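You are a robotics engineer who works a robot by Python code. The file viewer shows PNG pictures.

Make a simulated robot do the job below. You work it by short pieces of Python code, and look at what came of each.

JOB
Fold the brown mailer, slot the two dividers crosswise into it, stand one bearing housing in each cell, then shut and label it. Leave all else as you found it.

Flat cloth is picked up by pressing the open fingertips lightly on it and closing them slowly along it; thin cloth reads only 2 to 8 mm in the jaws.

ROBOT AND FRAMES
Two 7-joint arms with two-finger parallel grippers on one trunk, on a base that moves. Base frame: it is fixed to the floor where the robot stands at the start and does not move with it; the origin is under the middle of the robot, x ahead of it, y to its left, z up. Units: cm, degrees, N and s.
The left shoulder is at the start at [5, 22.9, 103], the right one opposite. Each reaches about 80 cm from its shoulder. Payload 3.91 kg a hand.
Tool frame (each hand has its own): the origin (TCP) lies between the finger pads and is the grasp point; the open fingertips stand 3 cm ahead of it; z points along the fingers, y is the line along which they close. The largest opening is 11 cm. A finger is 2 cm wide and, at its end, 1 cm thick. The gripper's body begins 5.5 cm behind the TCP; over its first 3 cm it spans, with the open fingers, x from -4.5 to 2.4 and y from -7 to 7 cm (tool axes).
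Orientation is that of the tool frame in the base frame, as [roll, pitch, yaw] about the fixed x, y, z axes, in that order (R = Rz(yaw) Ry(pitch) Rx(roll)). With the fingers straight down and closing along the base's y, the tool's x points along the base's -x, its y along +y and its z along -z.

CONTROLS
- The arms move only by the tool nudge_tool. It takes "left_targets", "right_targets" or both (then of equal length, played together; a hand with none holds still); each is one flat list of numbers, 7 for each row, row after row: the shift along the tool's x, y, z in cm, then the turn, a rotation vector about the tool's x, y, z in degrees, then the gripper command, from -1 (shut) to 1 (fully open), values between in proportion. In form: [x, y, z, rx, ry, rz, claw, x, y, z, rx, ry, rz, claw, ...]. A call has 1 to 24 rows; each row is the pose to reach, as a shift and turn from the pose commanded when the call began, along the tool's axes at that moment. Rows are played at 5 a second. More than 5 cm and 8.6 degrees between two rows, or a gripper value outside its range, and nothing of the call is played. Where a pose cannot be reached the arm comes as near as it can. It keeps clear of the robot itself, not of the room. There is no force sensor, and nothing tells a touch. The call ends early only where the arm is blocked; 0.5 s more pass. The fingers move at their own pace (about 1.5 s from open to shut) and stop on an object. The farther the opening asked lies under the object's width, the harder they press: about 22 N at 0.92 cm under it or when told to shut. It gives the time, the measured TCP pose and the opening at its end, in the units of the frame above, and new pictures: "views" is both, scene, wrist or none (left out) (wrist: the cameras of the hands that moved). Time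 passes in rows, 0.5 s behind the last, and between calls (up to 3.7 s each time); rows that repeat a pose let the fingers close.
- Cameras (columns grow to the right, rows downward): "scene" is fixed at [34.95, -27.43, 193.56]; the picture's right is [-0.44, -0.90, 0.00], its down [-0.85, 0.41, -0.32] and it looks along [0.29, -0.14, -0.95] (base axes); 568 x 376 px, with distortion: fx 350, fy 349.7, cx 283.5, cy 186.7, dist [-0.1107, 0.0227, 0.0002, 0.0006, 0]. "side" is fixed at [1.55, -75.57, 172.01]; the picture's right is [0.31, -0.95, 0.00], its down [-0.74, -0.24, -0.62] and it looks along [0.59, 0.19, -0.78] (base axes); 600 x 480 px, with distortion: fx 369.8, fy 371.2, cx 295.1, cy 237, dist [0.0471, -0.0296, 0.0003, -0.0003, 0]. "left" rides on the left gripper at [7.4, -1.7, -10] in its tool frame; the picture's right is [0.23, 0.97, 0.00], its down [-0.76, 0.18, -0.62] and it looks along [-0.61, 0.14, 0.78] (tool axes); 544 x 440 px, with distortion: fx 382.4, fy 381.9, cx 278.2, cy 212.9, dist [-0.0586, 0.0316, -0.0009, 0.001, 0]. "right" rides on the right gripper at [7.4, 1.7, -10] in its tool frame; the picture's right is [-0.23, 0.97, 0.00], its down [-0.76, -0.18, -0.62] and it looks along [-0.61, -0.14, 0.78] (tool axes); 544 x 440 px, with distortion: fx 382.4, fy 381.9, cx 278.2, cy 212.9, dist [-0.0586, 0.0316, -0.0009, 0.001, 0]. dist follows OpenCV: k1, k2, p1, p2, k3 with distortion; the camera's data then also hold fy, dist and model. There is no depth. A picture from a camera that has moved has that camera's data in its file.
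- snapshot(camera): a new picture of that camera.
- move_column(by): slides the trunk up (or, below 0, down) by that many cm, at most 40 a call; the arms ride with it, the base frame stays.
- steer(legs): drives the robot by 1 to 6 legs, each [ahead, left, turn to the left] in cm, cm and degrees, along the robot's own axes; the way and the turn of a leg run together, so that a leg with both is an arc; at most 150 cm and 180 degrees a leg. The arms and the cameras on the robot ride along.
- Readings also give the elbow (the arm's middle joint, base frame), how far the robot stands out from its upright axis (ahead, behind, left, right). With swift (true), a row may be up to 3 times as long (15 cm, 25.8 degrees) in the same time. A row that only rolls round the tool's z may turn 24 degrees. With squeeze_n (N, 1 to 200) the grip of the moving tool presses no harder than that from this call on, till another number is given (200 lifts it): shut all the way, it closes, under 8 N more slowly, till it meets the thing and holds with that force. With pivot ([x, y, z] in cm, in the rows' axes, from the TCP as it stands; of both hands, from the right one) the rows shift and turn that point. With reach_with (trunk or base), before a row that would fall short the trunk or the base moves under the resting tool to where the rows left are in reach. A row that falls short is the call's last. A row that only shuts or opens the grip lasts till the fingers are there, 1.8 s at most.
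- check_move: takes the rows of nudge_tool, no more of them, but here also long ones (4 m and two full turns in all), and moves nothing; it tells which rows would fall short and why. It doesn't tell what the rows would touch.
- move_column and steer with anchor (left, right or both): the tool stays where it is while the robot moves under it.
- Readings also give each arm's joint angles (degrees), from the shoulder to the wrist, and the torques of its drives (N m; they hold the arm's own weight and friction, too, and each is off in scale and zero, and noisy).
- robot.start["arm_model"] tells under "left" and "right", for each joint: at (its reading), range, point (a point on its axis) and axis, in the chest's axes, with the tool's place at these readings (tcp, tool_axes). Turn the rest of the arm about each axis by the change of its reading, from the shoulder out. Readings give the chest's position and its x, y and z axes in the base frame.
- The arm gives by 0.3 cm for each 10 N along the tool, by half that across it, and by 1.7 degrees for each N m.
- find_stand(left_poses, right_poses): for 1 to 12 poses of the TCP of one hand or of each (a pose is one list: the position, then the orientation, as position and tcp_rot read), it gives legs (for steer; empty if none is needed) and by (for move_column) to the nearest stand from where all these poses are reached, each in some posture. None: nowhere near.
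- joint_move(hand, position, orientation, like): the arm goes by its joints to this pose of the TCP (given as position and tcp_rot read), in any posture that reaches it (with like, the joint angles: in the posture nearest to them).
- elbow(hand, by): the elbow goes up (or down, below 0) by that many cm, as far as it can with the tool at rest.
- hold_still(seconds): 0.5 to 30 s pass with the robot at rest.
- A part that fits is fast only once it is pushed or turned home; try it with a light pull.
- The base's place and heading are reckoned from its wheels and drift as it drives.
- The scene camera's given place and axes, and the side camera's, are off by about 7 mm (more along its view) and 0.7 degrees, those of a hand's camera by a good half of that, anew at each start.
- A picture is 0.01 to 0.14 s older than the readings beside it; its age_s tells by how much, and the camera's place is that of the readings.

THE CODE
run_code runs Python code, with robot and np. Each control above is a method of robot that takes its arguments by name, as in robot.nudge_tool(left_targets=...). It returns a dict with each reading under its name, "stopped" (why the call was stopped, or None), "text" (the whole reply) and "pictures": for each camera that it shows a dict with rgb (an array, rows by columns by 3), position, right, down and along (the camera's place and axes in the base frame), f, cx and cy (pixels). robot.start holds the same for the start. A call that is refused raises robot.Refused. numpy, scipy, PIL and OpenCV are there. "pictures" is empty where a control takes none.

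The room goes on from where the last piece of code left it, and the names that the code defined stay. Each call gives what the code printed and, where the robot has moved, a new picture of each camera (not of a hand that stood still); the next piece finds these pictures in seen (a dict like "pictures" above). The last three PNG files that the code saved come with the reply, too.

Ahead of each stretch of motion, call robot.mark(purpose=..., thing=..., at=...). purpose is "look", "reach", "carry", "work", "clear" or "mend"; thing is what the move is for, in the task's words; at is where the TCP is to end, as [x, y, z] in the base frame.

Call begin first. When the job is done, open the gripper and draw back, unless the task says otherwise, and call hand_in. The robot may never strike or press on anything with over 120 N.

Request:
begin()

```text
The code runs in /workdir/runs/start0.
clock: 0.0
left_position: [41.45, -3.93, 102.13]
left_tcp_rot: [179.9, 0.0, 180.0]
left_width: 11.01
left_joint angles: [98.1, 2.9, -66.0, 81.8, 95.1, -115.2, 81.8]
left_joint torques: [13.13, 0.47, 5.75, -0.33, 0.03, -0.01, -0.01]
left_elbow: [35.67, 22.58, 108.06]
right_position: [36.06, -47.54, 99.79]
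right_tcp_rot: [180.0, 0.0, -179.9]
right_width: 11.0
right_joint angles: [0.1, 107.6, 13.7, 99.0, 109.9, -100.1, 13.0]
right_joint torques: [5.97, 12.45, 4.92, -1.83, 0.09, 0.02, -0.07]
right_elbow: [6.98, -52.02, 112.78]
trunk travel left (down, up): [-25.0, 25.3]
robot x, y, heading: [0.08, 0.02, -0.1]
stands out: [46.0, 29.5, 29.5, 58.6]
chest position: [-0.1, -0.09, 102.94]
chest axes: [[1.0, 0.0, 0.0], [0.0, 1.0, 0.0], [0.0, 0.0, 1.0]]
at 0 s; pictures: scene, right, left, side
```

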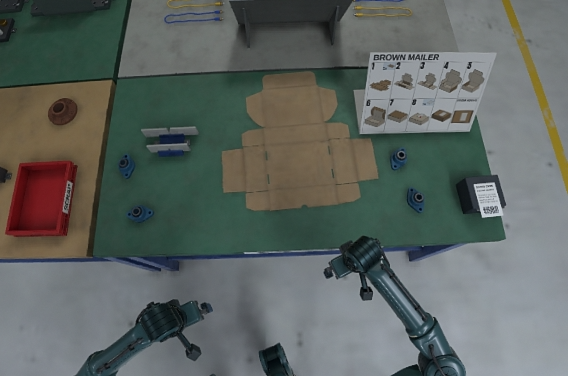

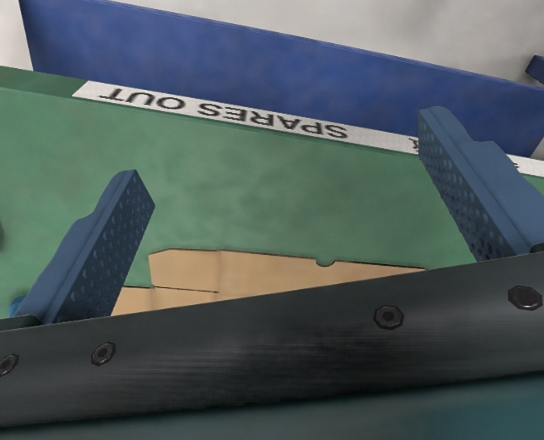

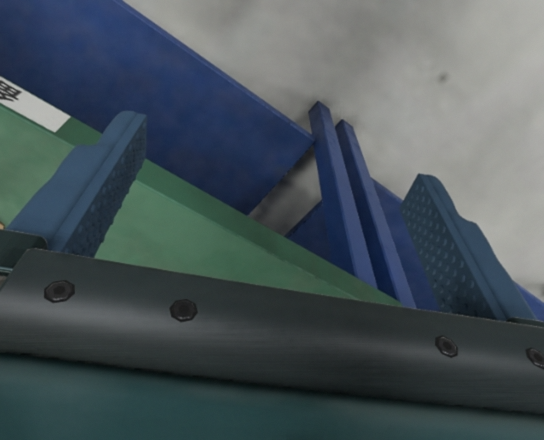

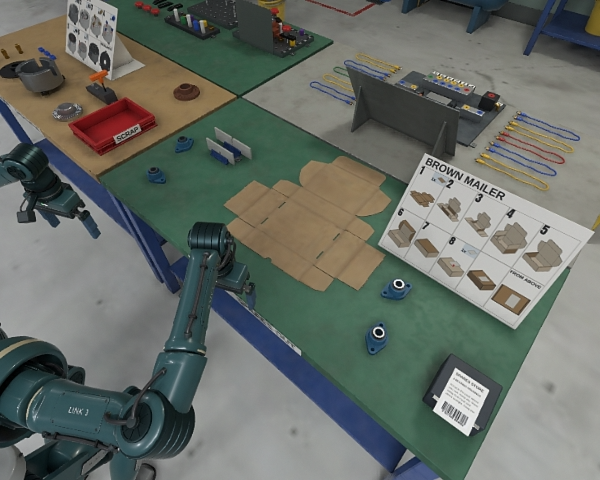

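```python
import cv2, json
from PIL import Image
print(robot.start.keys())
print(robot.start['text'])
print(json.dumps(robot.start['arm_model'],default=str)[:4000])
P=robot.start['pictures']
for k,v in P.items():
    print(k,{a:b for a,b in v.items() if a!='rgb'})
def crop(img,x0,y0,x1,y1,s,name):
    c=img[y0:y1,x0:x1]
    c=cv2.resize(c,None,fx=s,fy=s,interpolation=cv2.INTER_CUBIC)
    Image.fromarray(c).save(name)
crop(P['side']['rgb'],370,140,600,340,5,'a.png')
crop(P['scene']['rgb'],350,40,510,145,7,'b.png')
crop(P['scene']['rgb'],200,60,400,220,6,'c.png')
```

```text
dict_keys(['stopped', 'text', 'clock', 'left_position', 'left_tcp_rot', 'left_width', 'left_joint angles', 'left_joint torques', 'left_elbow', 'right_position', 'right_tcp_rot', 'right_width', 'right_joint angles', 'right_joint torques', 'right_elbow', 'trunk travel left (down, up)', 'robot x, y, heading', 'stands out', 'chest position', 'chest axes', 'pictures', 'arm_model'])
clock: 0.0
left_position: [41.45, -3.93, 102.13]
left_tcp_rot: [179.9, 0.0, 180.0]
left_width: 11.01
left_joint angles: [98.1, 2.9, -66.0, 81.8, 95.1, -115.2, 81.8]
left_joint torques: [13.13, 0.47, 5.75, -0.33, 0.03, -0.01, -0.01]
left_elbow: [35.67, 22.58, 108.06]
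right_position: [36.06, -47.54, 99.79]
right_tcp_rot: [180.0, 0.0, -179.9]
right_width: 11.0
right_joint angles: [0.1, 107.6, 13.7, 99.0, 109.9, -100.1, 13.0]
right_joint torques: [5.97, 12.45, 4.92, -1.83, 0.09, 0.02, -0.07]
right_elbow: [6.98, -52.02, 112.78]
trunk travel left (down, up): [-25.0, 25.3]
robot x, y, heading: [0.08, 0.02, -0.1]
stands out: [46.0, 29.5, 29.5, 58.6]
chest position: [-0.1, -0.09, 102.94]
chest axes: [[1.0, 0.0, 0.0], [0.0, 1.0, 0.0], [0.0, 0.0, 1.0]]
{"left": {"at": [98.1, 2.86, -65.99, 81.77, 95.12, -115.17, 81.79], "range": [[-66.0, 170.0], [-23.0, 147.0], [-147.0, 147.0], [2.0, 144.0], [-164.0, 164.0], [-115.0, 115.0], [-172.0, 172.0]], "point": [[5.0, 16.46, 0.0], [5.0, 22.9, 0.0], [14.2, 23.36, 1.31], [35.63, 22.62, 5.18], [38.83, 14.38, 9.43], [41.47, -3.89, 18.1], [41.47, -3.89, 12.6]], "axis": [[0.0, -1.0, 0.0], [-0.1409, 0.0, 0.99], [-0.9888, -0.0498, -0.1408], [0.1488, -0.4064, -0.9015], [-0.1294, 0.8958, -0.4252], [-0.9897, -0.1429, 0.0], [0.0, 0.0, 1.0]], "slides": [false, false, false, false, false, false, false], "tcp": [41.47, -3.89, -0.9], "tool_axes": [[-1.0, -0.0001, 0.0], [-0.0001, 1.0, 0.0], [0.0, 0.0, -1.0]]}, "right": {"at": [0.08, 107.62, 13.66, 99.04, 109.85, -100.13, 12.95], "range": [[-66.0, 170.0], [-23.0, 147.0], [-147.0, 147.0], [2.0, 144.0], [-164.0, 164.0], [-115.0, 115.0], [-172.0, 172.0]], "point": [[5.0, -16.46, 0.0], [5.0, -22.9, 0.0], [5.0, -31.76, 2.81], [6.93, -52.3, 9.84], [16.44, -52.05, 12.2], [36.02, -47.55, 15.79], [36.02, -47.56, 10.29]], "axis": [[0.0, -1.0, 0.0], [-1.0, 0.0, -0.0013], [-0.0004, -0.9531, 0.3027], [-0.2374, 0.2941, 0.9258], [0.9594, 0.2203, 0.1761], [0.2237, -0.9746, 0.0002], [0.0002, -0.0001, -1.0]], "slides": [false, false, false, false, false, false, false], "tcp": [36.02, -47.56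, -3.21], "tool_axes": [[-1.0, 0.0004, -0.0002], [0.0004, 1.0, -0.0001], [0.0002, -0.0001, -1.0]]}}
scene {'position': array([ 34.95, -27.43, 193.56]), 'right': array([-0.4374, -0.8993,  0.    ]), 'down': array([-0.8527,  0.4148, -0.3176]), 'along': array([ 0.2856, -0.1389, -0.9482]), 'f': 350.0, 'cx': 283.5, 'cy': 186.7, 'fy': 349.7, 'dist': array([-0.1107,  0.0227,  0.0002,  0.0006,  0.    ]), 'model': 'radial', 'age_s': 0.027}
right {'position': array([ 28.8 , -45.83, 109.89]), 'right': array([ 2.266e-01,  9.740e-01, -8.000e-04]), 'down': array([ 0.7612, -0.1766,  0.624 ]), 'along': array([ 0.6076, -0.1419, -0.7814]), 'f': 382.4, 'cx': 278.2, 'cy': 212.9, 'fy': 381.9, 'dist': array([-0.0586,  0.0316, -0.0009,  0.001 ,  0.    ]), 'model': 'radial', 'age_s': 0.031}
left {'position': array([ 34.05,  -5.63, 112.21]), 'right': array([-2.260e-01,  9.741e-01, -3.000e-04]), 'down': array([0.7614, 0.177 , 0.6237]), 'along': array([ 0.6076,  0.1407, -0.7817]), 'f': 382.4, 'cx': 278.2, 'cy': 212.9, 'fy': 381.9, 'dist': array([-0.0586,  0.0316, -0.0009,  0.001 ,  0.    ]), 'model': 'radial', 'age_s': 0.023}
side {'position': array([  1.55, -75.57, 172.01]), 'right': array([ 0.3071, -0.9517,  0.    ]), 'down': array([-0.7434, -0.2399, -0.6243]), 'along': array([ 0.5941,  0.1917, -0.7812]), 'f': 369.8, 'cx': 295.1, 'cy': 237.0, 'fy': 371.2, 'dist': array([ 0.0471, -0.0296,  0.0003, -0.0003,  0.    ]), 'model': 'radial', 'age_s': 0.039}
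at 0 s; pictures: a.png, b.png, c.png
```

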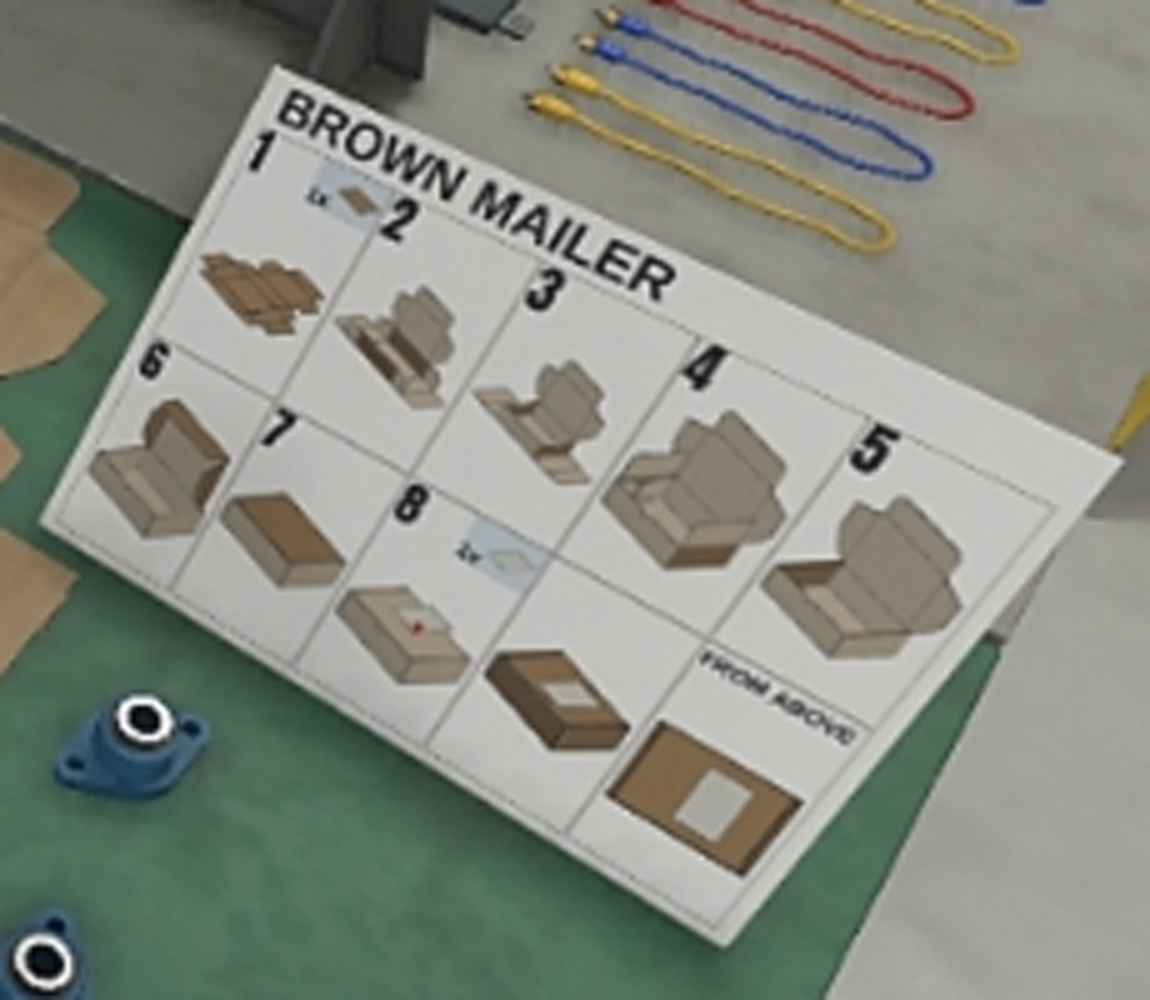

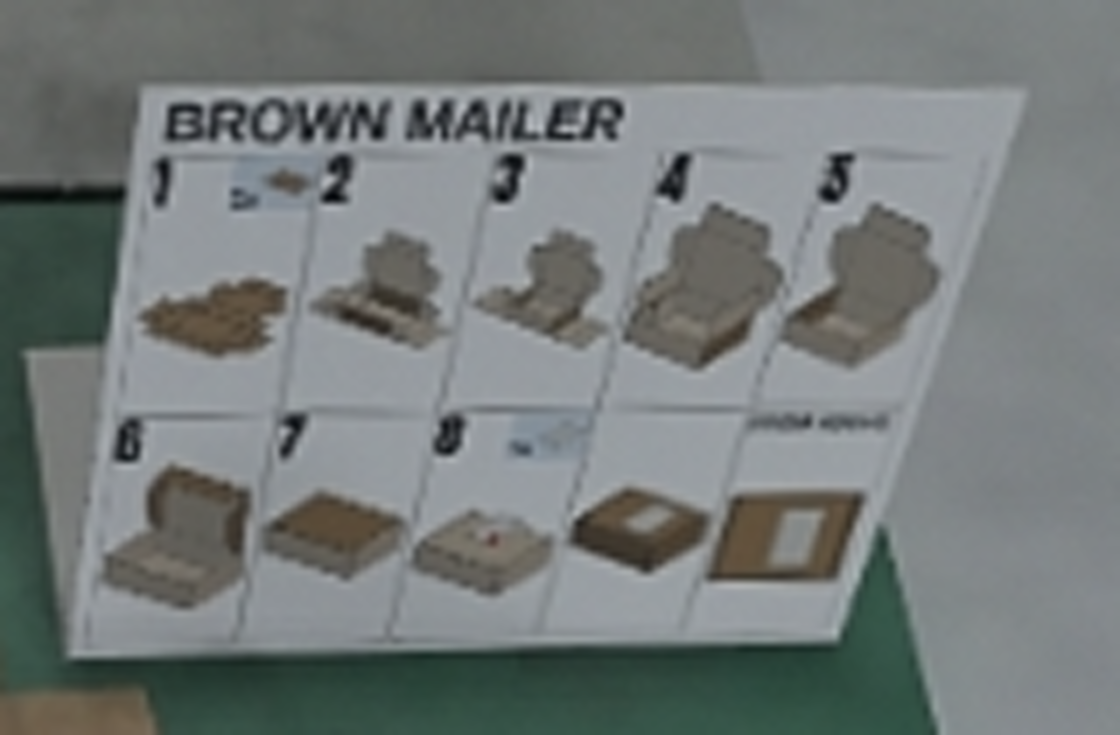

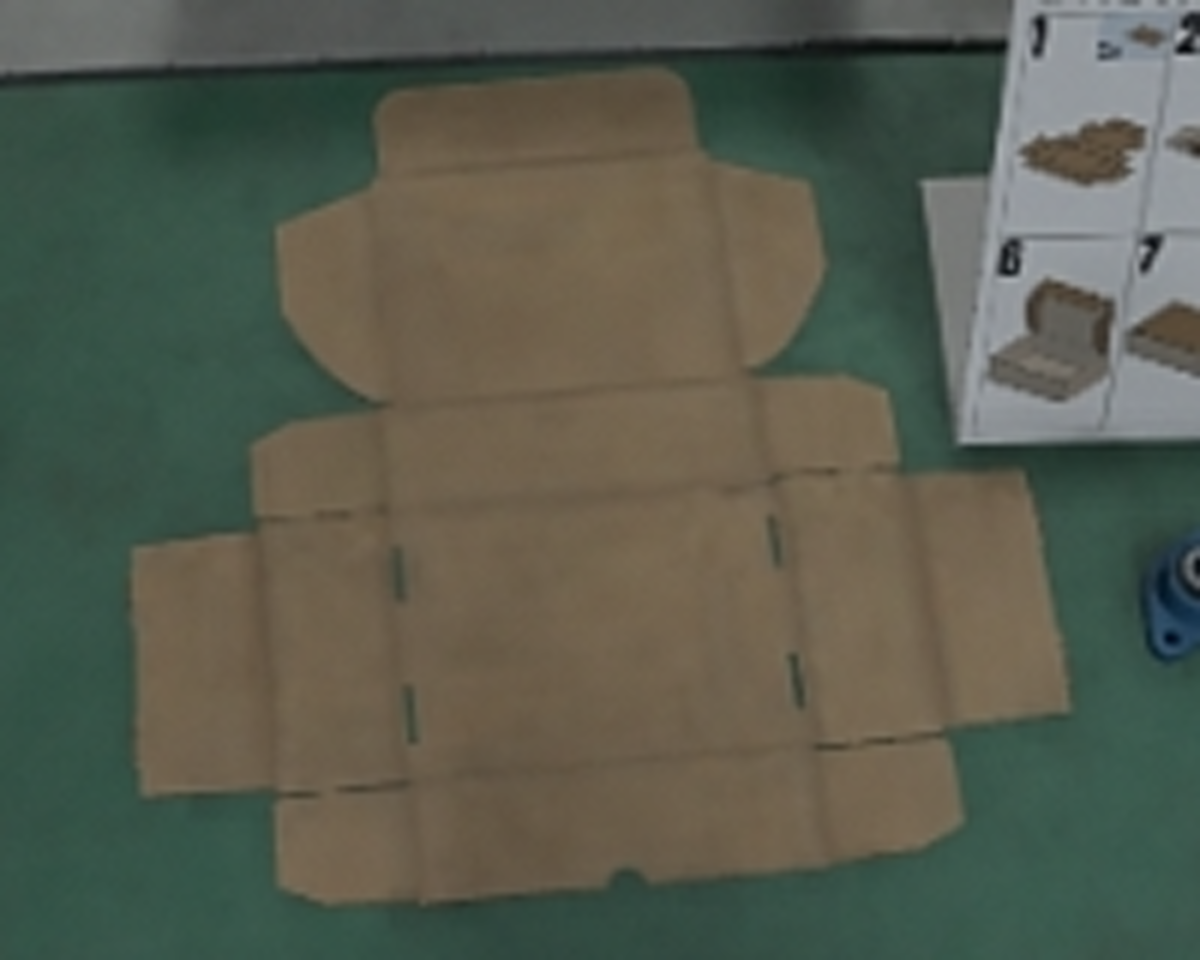

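```python
from scipy.spatial.transform import Rotation as Rot
def Kd(c):
    return np.array([[c['f'],0,c['cx']],[0,c['fy'],c['cy']],[0,0,1.]]),np.array(c['dist'],float)
def Rc(c):
    R=np.array([c['right'],c['down'],c['along']],float)
    u,s,vt=np.linalg.svd(R); return u@vt
def proj(c,pts):
    pts=np.atleast_2d(np.array(pts,float))
    K,d=Kd(c); R=Rc(c)
    q=(pts-c['position'])@R.T
    return cv2.projectPoints(q,np.zeros(3),np.zeros(3),K,d)[0][:,0]
def ray(c,uv):
    K,d=Kd(c)
    n=cv2.undistortPointsIter(np.array(uv,float).reshape(-1,1,2),K,d,None,None,(3,50,1e-9))[:,0]
    v=np.c_[n,np.ones(len(n))]@Rc(c)
    return v/np.linalg.norm(v,axis=1,keepdims=True)
def onz(c,uv,z):
    v=ray(c,uv); t=(z-c['position'][2])/v[:,2]
    return c['position']+v*t[:,None]
def tri(obs):
    A=np.zeros((3,3));b=np.zeros(3)
    for c,uv in obs:
        v=ray(c,uv)[0]; M=np.eye(3)-np.outer(v,v); A+=M;b+=M@c['position']
    p=np.linalg.solve(A,b)
    return p,[float(np.linalg.norm(proj(c,p)[0]-np.array(uv))) for c,uv in obs]
def avg(cam,n=8):
    ims=[]
    for i in range(n):
        r=robot.snapshot(camera=cam); c=r['pictures'][cam]; ims.append(c['rgb'].astype(float))
    c=dict(c); c['rgb']=np.clip(np.mean(ims,0),0,255).astype(np.uint8); c['f32']=np.mean(ims,0)
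    return c
S0=avg('scene',10); D0=avg('side',10)
print(robot.snapshot(camera='scene')['text'])
def cropg(img,x0,y0,x1,y1,s,name,step=10,gain=1.0):
    c=img[y0:y1,x0:x1]
    c=cv2.resize(c,None,fx=s,fy=s,interpolation=cv2.INTER_CUBIC)
    c=np.clip(c.astype(float)*gain,0,255).astype(np.uint8).copy()
    for x in range((x0//step+1)*step,x1,step):
        X=int((x-x0+0.5)*s); cv2.line(c,(X,0),(X,8),(255,255,0),1); cv2.putText(c,str(x),(X-12,20),0,0.4,(255,255,0),1)
    for y in range((y0//step+1)*step,y1,step):
        Y=int((y-y0+0.5)*s); cv2.line(c,(0,Y),(8,Y),(255,255,0),1); cv2.putText(c,str(y),(10,Y+4),0,0.4,(255,255,0),1)
    Image.fromarray(c).save(name)
cropg(S0['rgb'],210,60,390,220,6,'a.png',gain=1.5)
cropg(D0['rgb'],215,145,400,300,6,'b.png',gain=1.3)
cropg(D0['rgb'],135,115,265,195,8,'c.png',gain=1.3)
```

```text
taken
at 0 s; pictures: a.png, b.png, c.png
```

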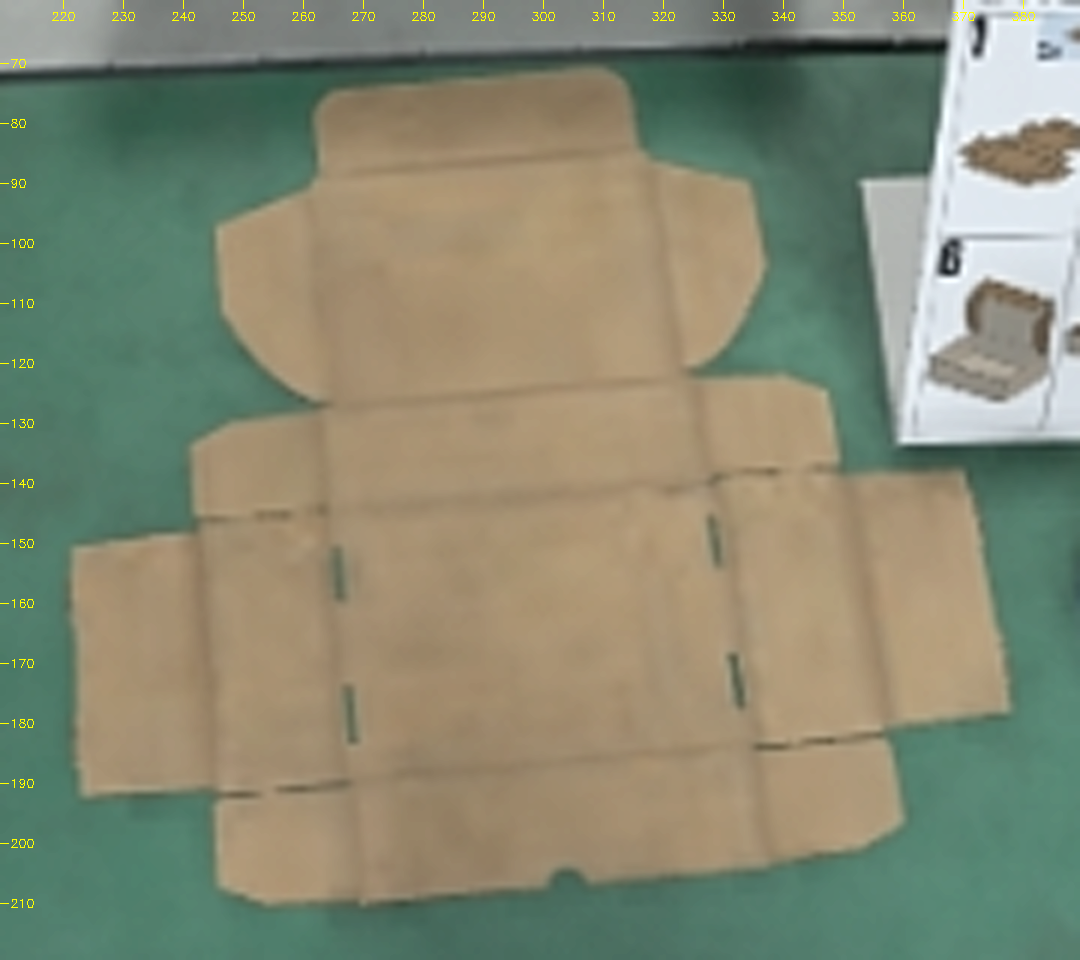

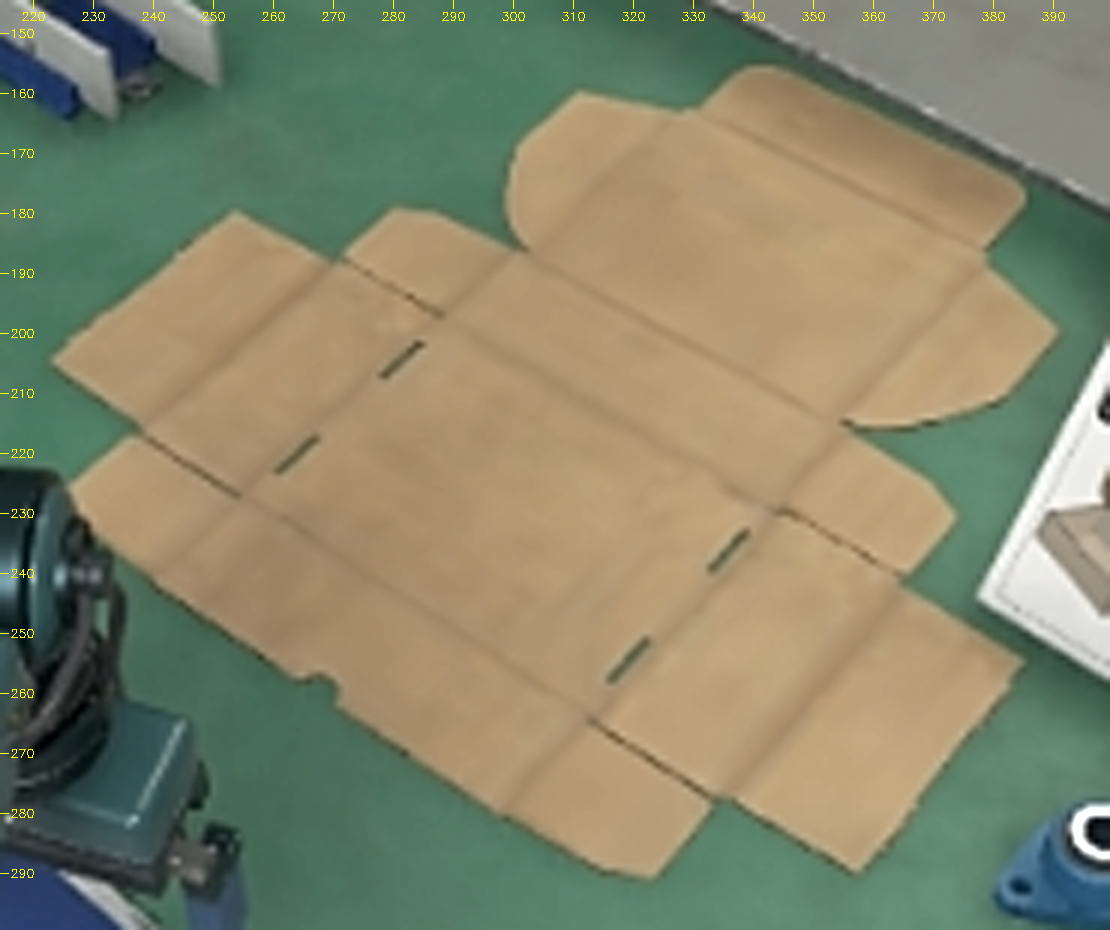

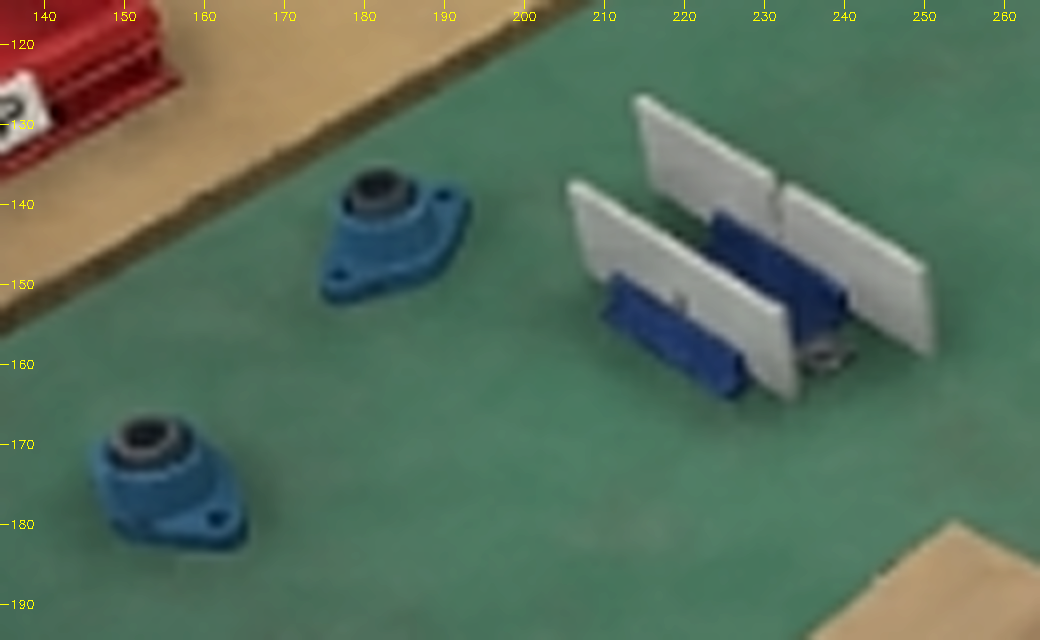

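```python
def sa(X,Y): return (210+X/6-0.5,60+Y/6-0.5)
def sb(X,Y): return (215+X/6-0.5,145+Y/6-0.5)
pairs={
'slotLB':(sa(339,574),sb(402,360)),
'slotLF':(sa(351,714),sb(297,455)),
'slotRB':(sa(715,540),sb(728,552)),
'slotRF':(sa(736,681),sb(629,661)),
'innerLB':(sa(71,548),sb(236,210)),
'innerLF':(sa(80,797),sb(50,361)),
'innerRB':(sa(965,470),sb(1025,661)),
'innerRF':(sa(1012,712),sb(858,874)),
'notch':(sa(567,869),sb(325,677)),
'baseLB':(sa(328,511),sb(445,316)),
'baseLF':(sa(351,783),sb(241,497)),
'baseRB':(sa(712,481),sb(778,509)),
'baseRF':(sa(754,747),sb(587,718)),
'lidL0':(sa(331,404),sb(527,251)),
'lidR0':(sa(683,370),sb(840,421)),
'dustL':(sa(216,228),sb(580,90)),
'dustR':(sa(750,183),sb(1060,331)),
'earRF':(sa(905,820),sb(655,880)),
'earRB':(sa(826,392),sb(957,516)),
'earLB':(sa(191,445),sb(394,208)),
}
TP={}
for k,(a,b) in pairs.items():
    p,e=tri([(S0,a),(D0,b)]); TP[k]=p; print(k,p.round(2),np.round(e,2))
```

```text
slotLB [ 82.78 -44.01  80.29] [1.61 1.67]
slotLF [ 74.51 -40.86  80.13] [1.35 1.42]
slotRB [ 75.03 -64.99  80.2 ] [1.49 1.68]
slotRF [ 66.68 -61.87  80.06] [1.58 1.8 ]
innerLB [ 91.32 -30.44  80.32] [1.7  1.67]
innerLF [ 76.85 -24.89  79.99] [1.61 1.63]
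innerRB [ 72.57 -80.93  80.34] [1.79 2.15]
innerRF [ 57.99 -75.48  80.12] [1.72 2.11]
notch [ 60.69 -47.71  80.68] [1.3  1.45]
baseLB [ 86.83 -45.19  80.24] [1.71 1.77]
baseLF [ 70.71 -39.08  80.21] [1.38 1.46]
baseRB [ 78.6  -66.76  80.22] [1.78 1.99]
baseRF [ 62.64 -60.83  80.12] [1.54 1.77]
lidL0 [ 93.01 -48.26  80.67] [1.58 1.62]
lidR0 [ 85.9  -68.66  80.26] [1.44 1.59]
dustL [107.59 -47.11  80.74] [1.93 1.94]
dustR [ 95.96 -78.99  80.56] [1.95 2.2 ]
earRF [ 54.99 -66.5   79.87] [1.28 1.54]
earRB [ 80.84 -75.93  80.41] [1.9  2.18]
earLB [ 94.27 -39.53  80.51] [1.52 1.52]
at 0 s; pictures: none, as the robot has not moved
```

```python
def Rz(a):
    a=np.radians(a); return np.array([[np.cos(a),-np.sin(a),0],[np.sin(a),np.cos(a),0],[0,0,1.]])
O=np.mean([TP[k] for k in ['slotLB','slotLF','slotRB','slotRF']],0); 
dl=(TP['innerLB']+TP['innerLF']-TP['innerRB']-TP['innerRF'])
yaw=np.degrees(np.arctan2(dl[1],dl[0]))-90
print(O,yaw)
BO=np.array([O[0],O[1],80.0]); BY=yaw
def b2w(p): return np.array(p,float)@Rz(BY).T+BO
def w2b(p): return (np.array(p,float)-BO)@Rz(BY)
for k in TP: print(k,w2b(TP[k]).round(2))
def rect(c,xr,yr,z,s,name=None,gain=1.3,grid=5):
    xs=np.arange(xr[1],xr[0],-1/s); ys=np.arange(yr[1],yr[0],-1/s)
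    XX,YY=np.meshgrid(xs,ys,indexing='ij')
    pw=b2w(np.stack([XX.ravel(),YY.ravel(),np.full(XX.size,z)],1))
    K,d=Kd(c); q=(pw-c['position'])@Rc(c).T
    zz=np.maximum(q[:,2],1e-3); x=q[:,0]/zz;y=q[:,1]/zz;r2=x*x+y*y
    k=1+d[0]*r2+d[1]*r2*r2
    xd=x*k+2*d[2]*x*y+d[3]*(r2+2*x*x); yd=y*k+d[2]*(r2+2*y*y)+2*d[3]*x*y
    u=(K[0,0]*xd+K[0,2]); v=(K[1,1]*yd+K[1,2]); bad=(q[:,2]<0.1)|(r2>2)
    u[bad]=-1;v[bad]=-1
    im=cv2.remap(c['rgb'],u.reshape(XX.shape).astype(np.float32),v.reshape(XX.shape).astype(np.float32),cv2.INTER_CUBIC)
    im=np.clip(im.astype(float)*gain,0,255).astype(np.uint8).copy()
    if grid:
        for gx in range(int(np.ceil(xr[0]/grid))*grid,int(xr[1])+1,grid):
            r=int(round((xr[1]-gx)*s)); cv2.putText(im,str(gx),(0,r+4),0,0.4,(255,255,0),1)
            for gy in range(int(np.ceil(yr[0]/grid))*grid,int(yr[1])+1,grid):
                cc=int(round((yr[1]-gy)*s)); cv2.drawMarker(im,(cc,r),(255,255,0),cv2.MARKER_CROSS,5,1)
        for gy in range(int(np.ceil(yr[0]/grid))*grid,int(yr[1])+1,grid):
            cc=int(round((yr[1]-gy)*s)); cv2.putText(im,str(gy),(cc-8,12),0,0.4,(255,255,0),1)
    if name: Image.fromarray(im).save(name)
    return im
rect(S0,(-22,45),(-32,32),0.2,16,'a.png',1.5)
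rect(D0,(-22,45),(-32,32),0.2,16,'b.png')
rect(S0,(-45,55),(-85,85),0.2,8,'c.png',1.5,10)
```

```text
[ 74.7490918  -52.93130331  80.1708934 ] -20.412629844170098
slotLB [ 4.41 11.16  0.29]
slotLF [-4.43 11.23  0.13]
slotRB [  4.47 -11.2    0.2 ]
slotRF [ -4.45 -11.19   0.06]
innerLB [ 7.68 26.86  0.32]
innerLF [-7.810e+00  2.701e+01 -1.000e-02]
innerRB [  7.72 -27.     0.34]
innerRF [ -7.85 -26.98   0.12]
notch [-1.5e+01 -1.0e-02  6.8e-01]
baseLB [ 8.62 11.47  0.24]
baseLF [-8.61 11.57  0.21]
baseRB [  8.43 -11.62   0.22]
baseRF [ -8.6  -11.63   0.12]
lidL0 [15.48 10.75  0.67]
lidR0 [ 15.94 -10.85   0.26]
dustL [28.75 16.91  0.74]
dustR [ 28.97 -17.03   0.56]
earRF [-13.79 -19.61  -0.13]
earRB [ 13.72 -19.43   0.41]
earLB [13.62 19.37  0.51]
at 0 s; pictures: a.png, b.png, c.png
```

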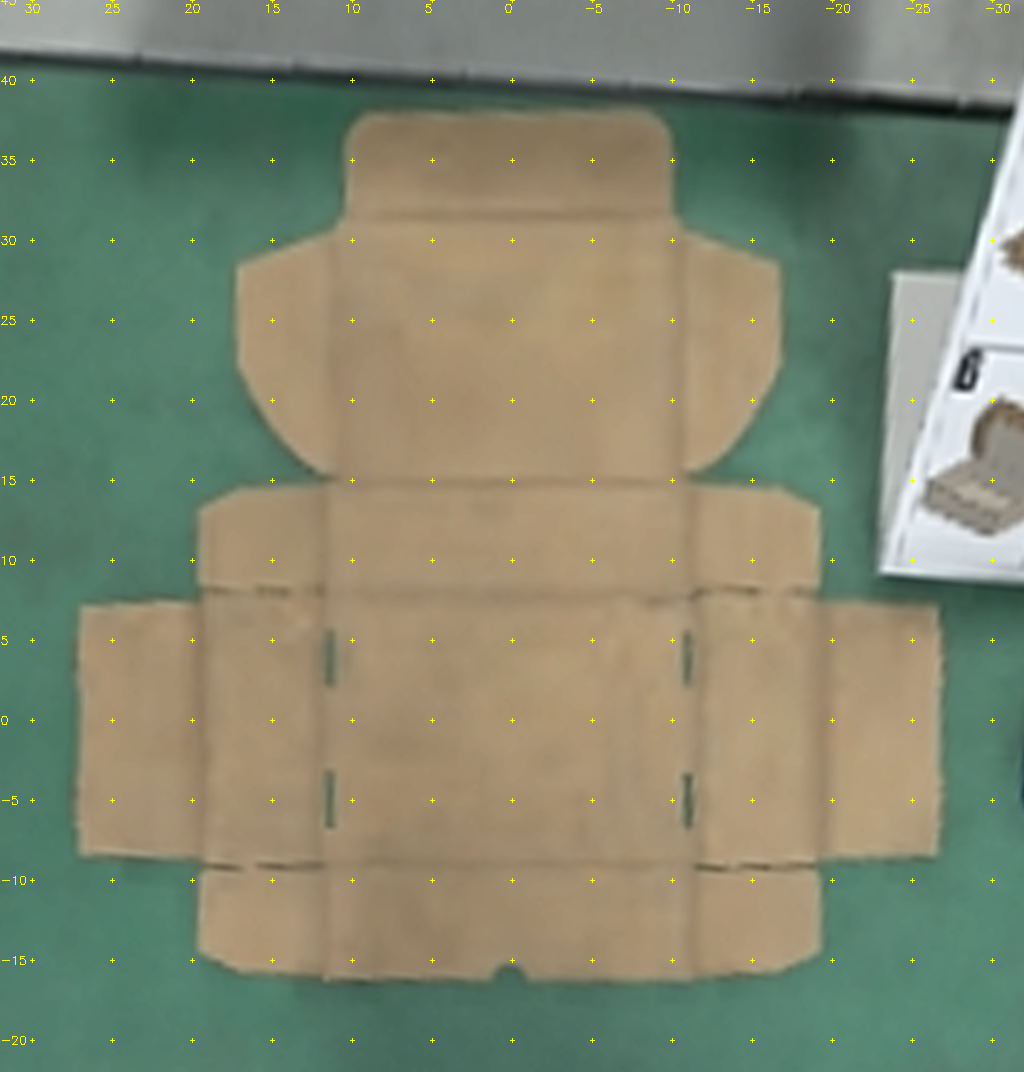

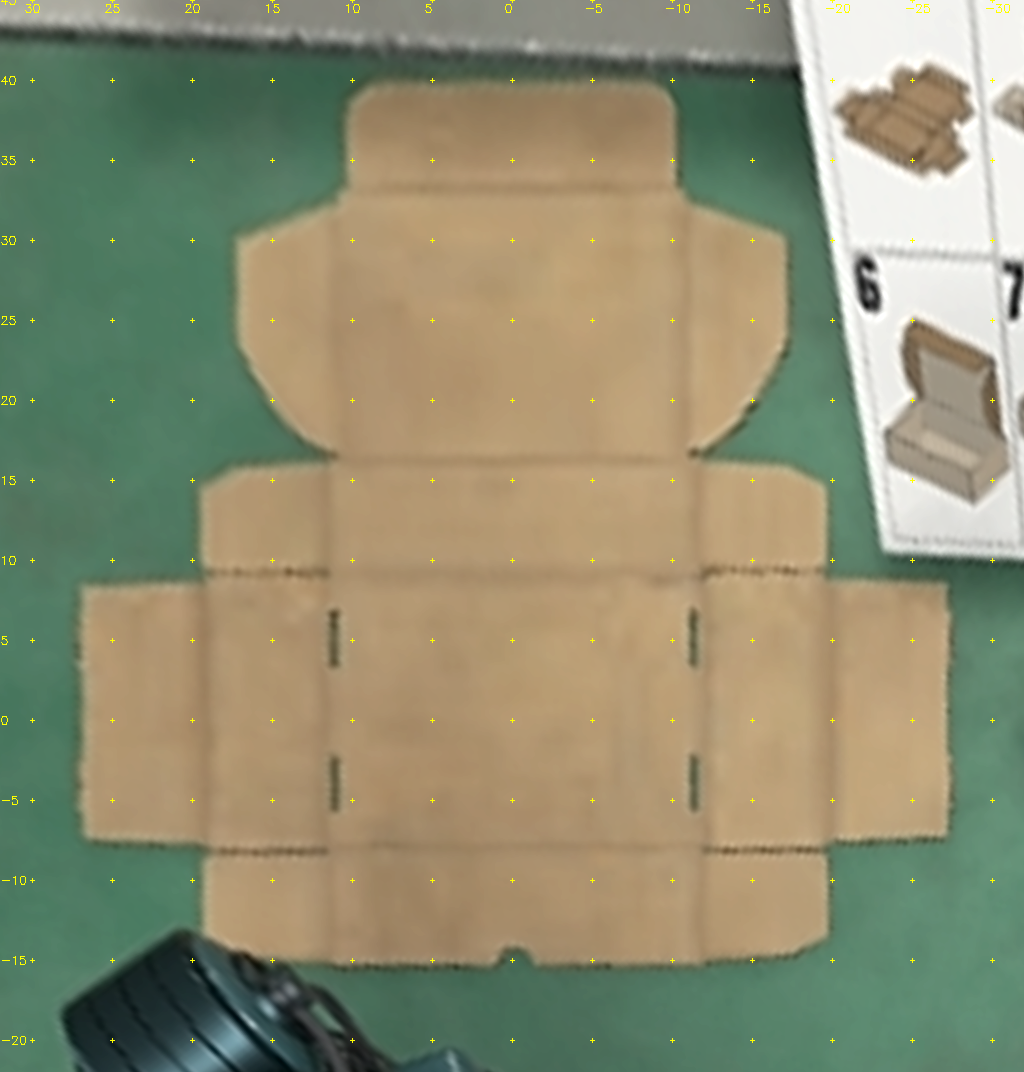

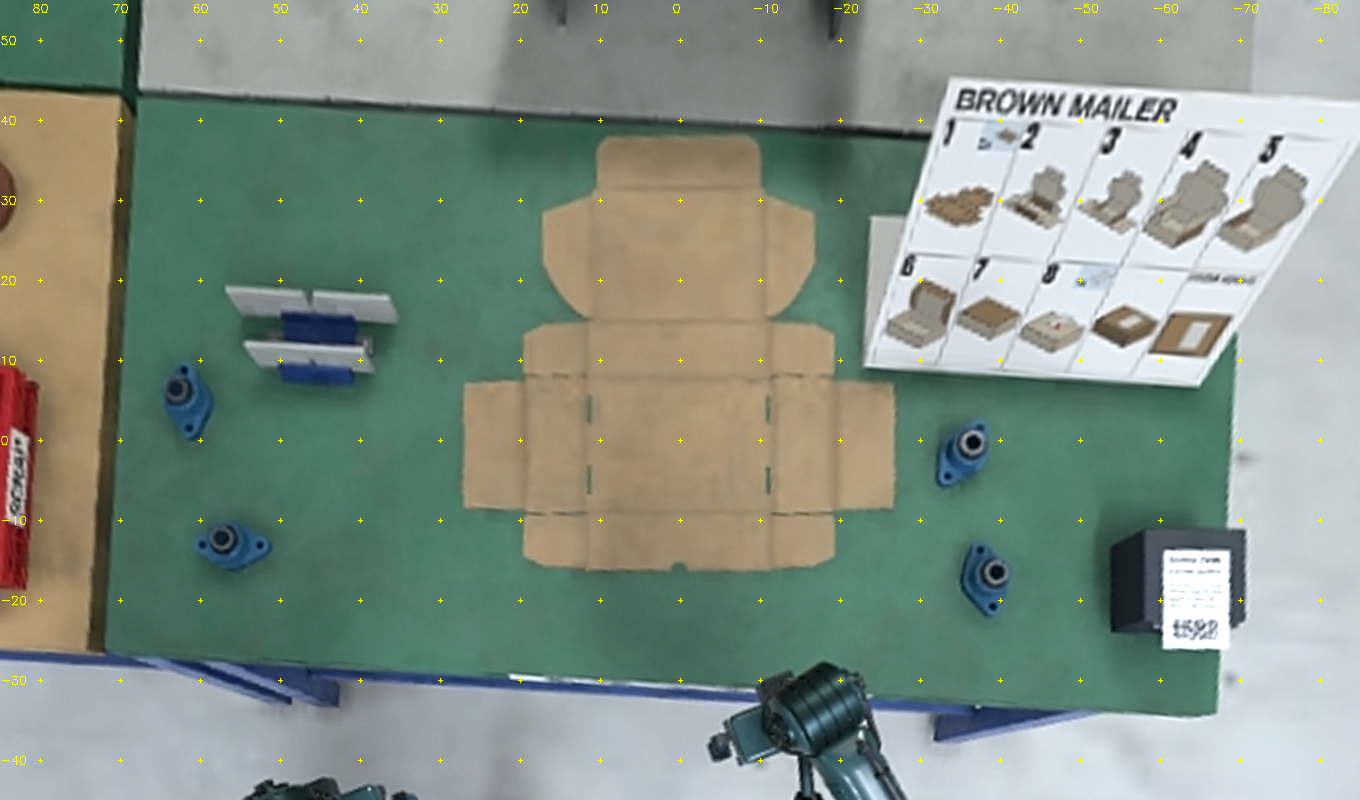

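```python
S1=avg('scene',20); D1=avg('side',20)
src=np.float32([[370+275/5-.5,140+65/5-.5],[370+1124/5-.5,140+460/5-.5],[370+725/5-.5,140+947/5-.5],[370+40/5-.5,140+522/5-.5]])
dst=np.float32([[0,0],[1500,0],[1500,900],[0,900]])
H=cv2.getPerspectiveTransform(src,dst)
im=cv2.warpPerspective(D1['f32'].astype(np.float32),H,(1500,900),flags=cv2.INTER_LANCZOS4)
Image.fromarray(np.clip(im*1.1,0,255).astype(np.uint8)).save('a.png')
cropg(D1['rgb'],410,340,520,450,8,'b.png',gain=1.2)
cropg(S1['rgb'],440,160,520,230,10,'c.png',gain=1.4)
```

```text
at 0 s; pictures: a.png, b.png, c.png
```

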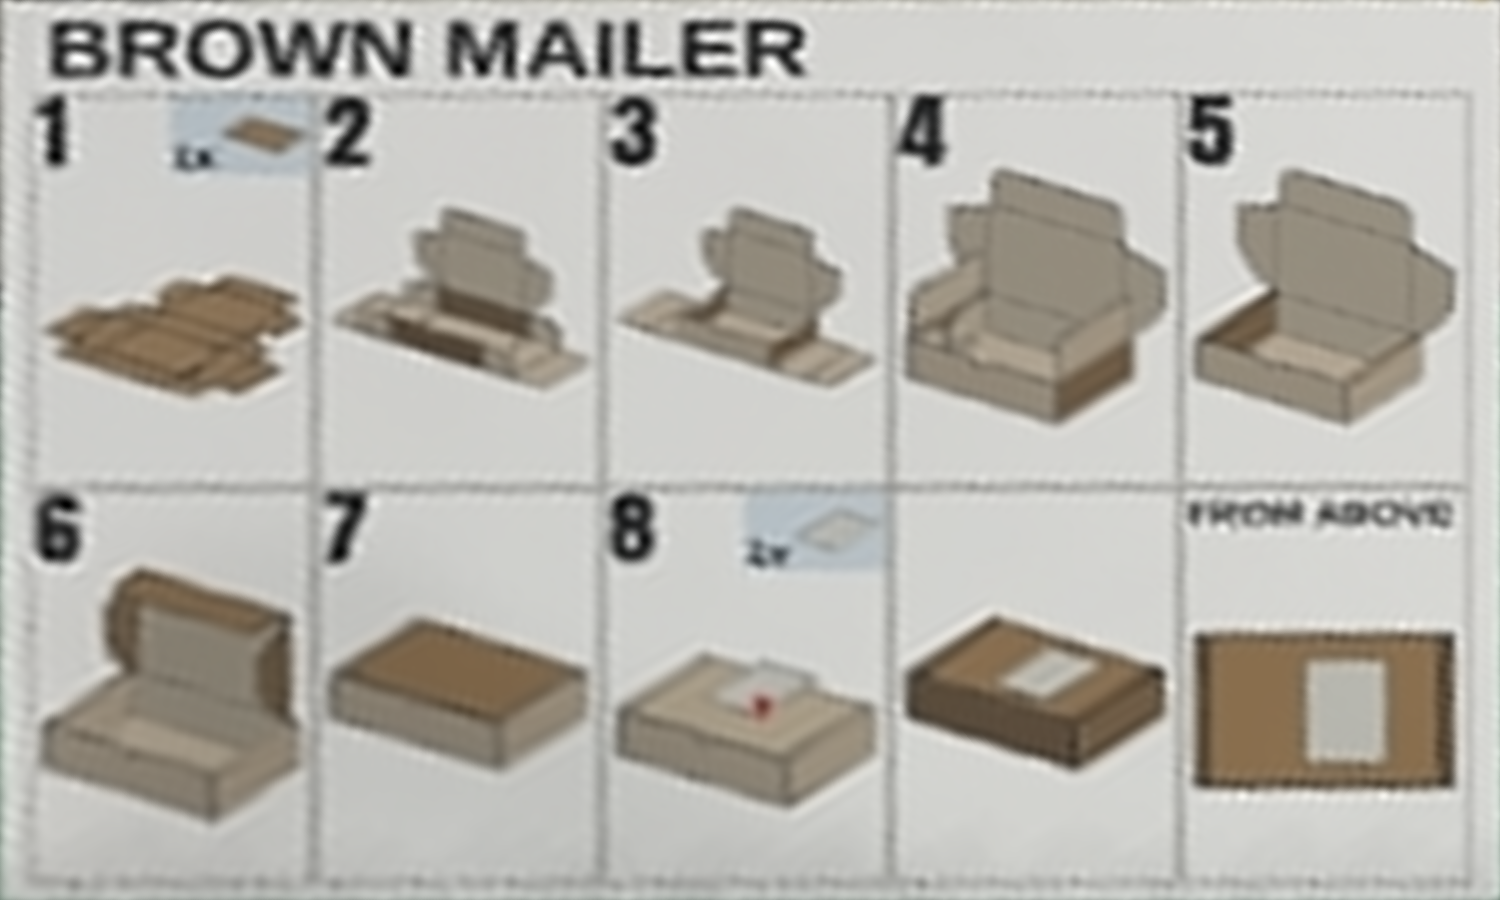

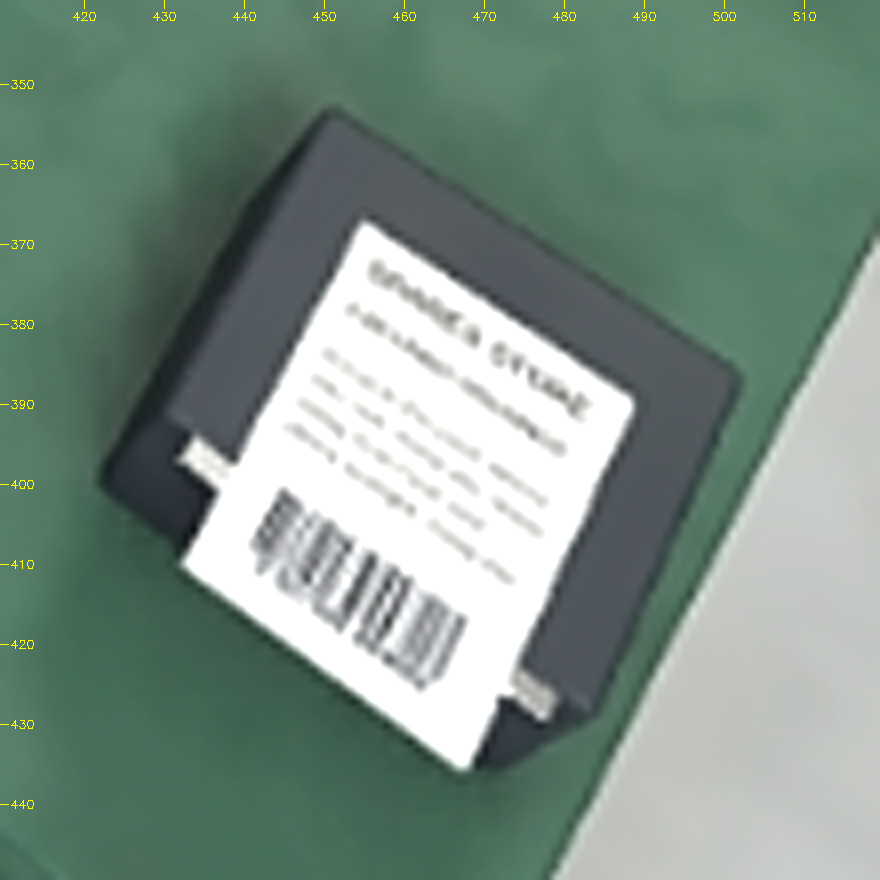

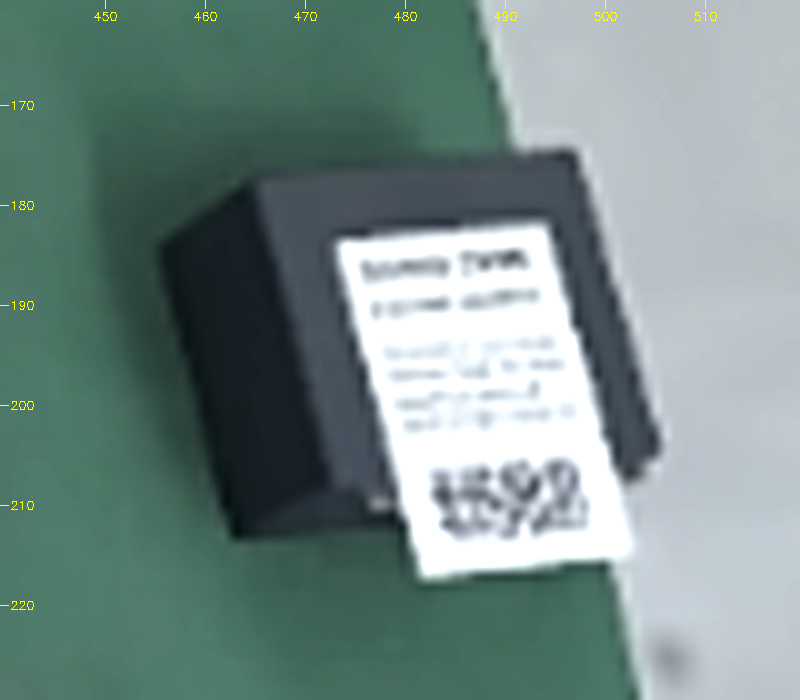

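```python
R0=avg('right',6)
cropg(D1['rgb'],0,130,320,480,3,'a.png',step=20,gain=1.3)
cropg(R0['rgb'],90,220,440,330,4,'b.png',step=20,gain=1.1)
cropg(S1['rgb'],60,220,480,376,3,'c.png',step=20,gain=1.5)
print([m for m in dir(robot) if not m.startswith('_')])
```

```text
['Refused', 'start']
at 0 s; pictures: a.png, b.png, c.png
```

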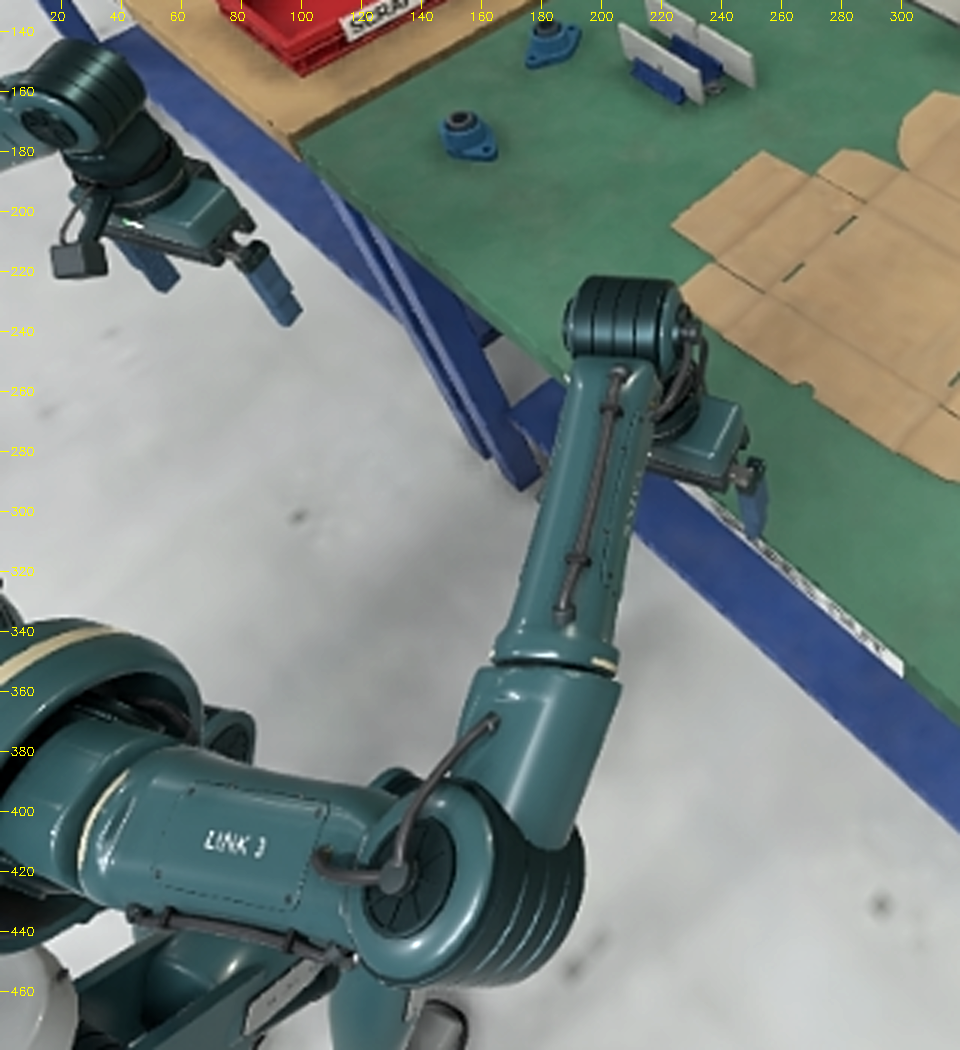

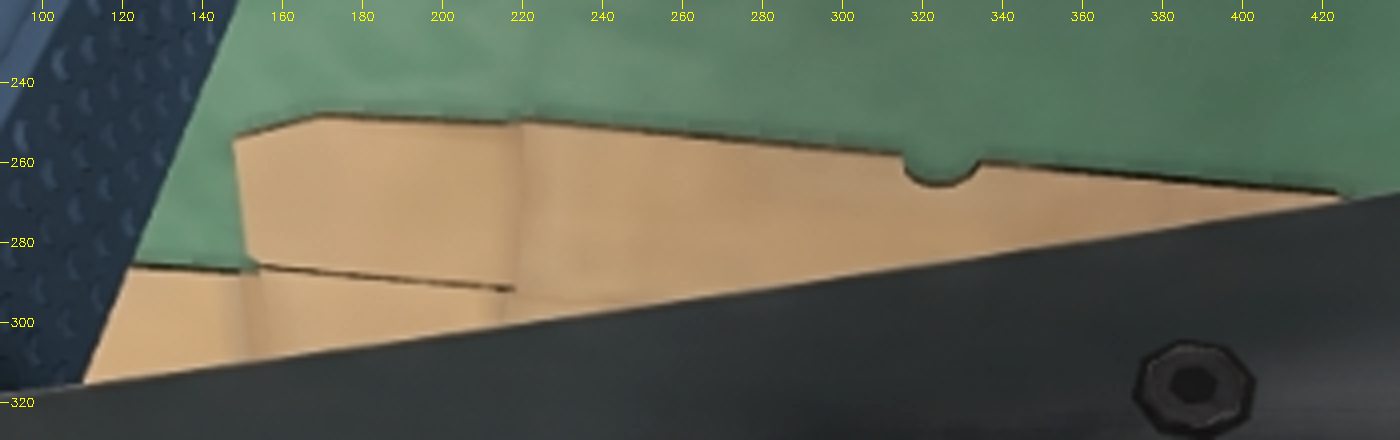

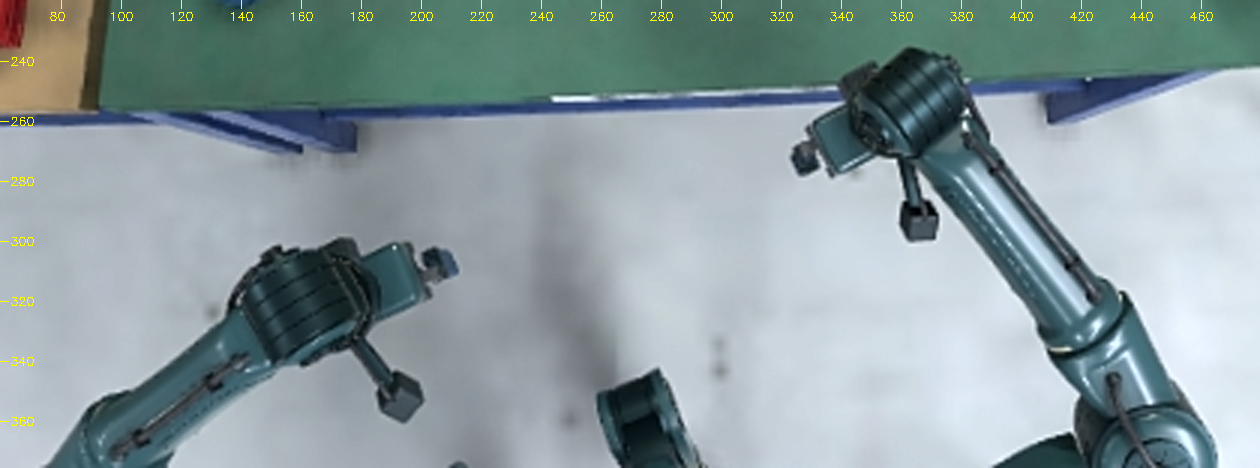

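```python
L0=avg('left',6)
cropg(R0['rgb'],10,150,190,330,6,'a.png',step=20,gain=1.5)
cropg(R0['rgb'],390,90,544,270,6,'b.png',step=20,gain=1.5)
cropg(L0['rgb'],390,160,544,330,6,'c.png',step=20,gain=1.5)
# table edge
for uv in [(93,256),(505,240),(300,251.5)]:
    print(w2b(onz(S1,uv,80)).round(1))
print('knee',[ (z,onz(S1,(272,345),z).round(1)) for z in (40,50,60,70)])
for z in (40,50,60,70): print(z,proj(D1,onz(S1,(272,350),z)).round(0))
print('robot in box frame',w2b([0,0,80]))
```

```text
[[-26.4  71.8   0. ]]
[[-34.6 -66.8   0. ]]
[[-30.9   3.2   0. ]]
knee [(40, array([[ 21.7, -15.7,  40. ]])), (50, array([[ 22.6, -16.5,  50. ]])), (60, array([[ 23.4, -17.2,  60. ]])), (70, array([[ 24.3, -18. ,  70. ]]))]
40 [[140. 399.]]
50 [[133. 388.]]
60 [[126. 375.]]
70 [[118. 360.]]
robot in box frame [-88.51654062  23.53660197   0.        ]
at 0 s; pictures: a.png, b.png, c.png
```

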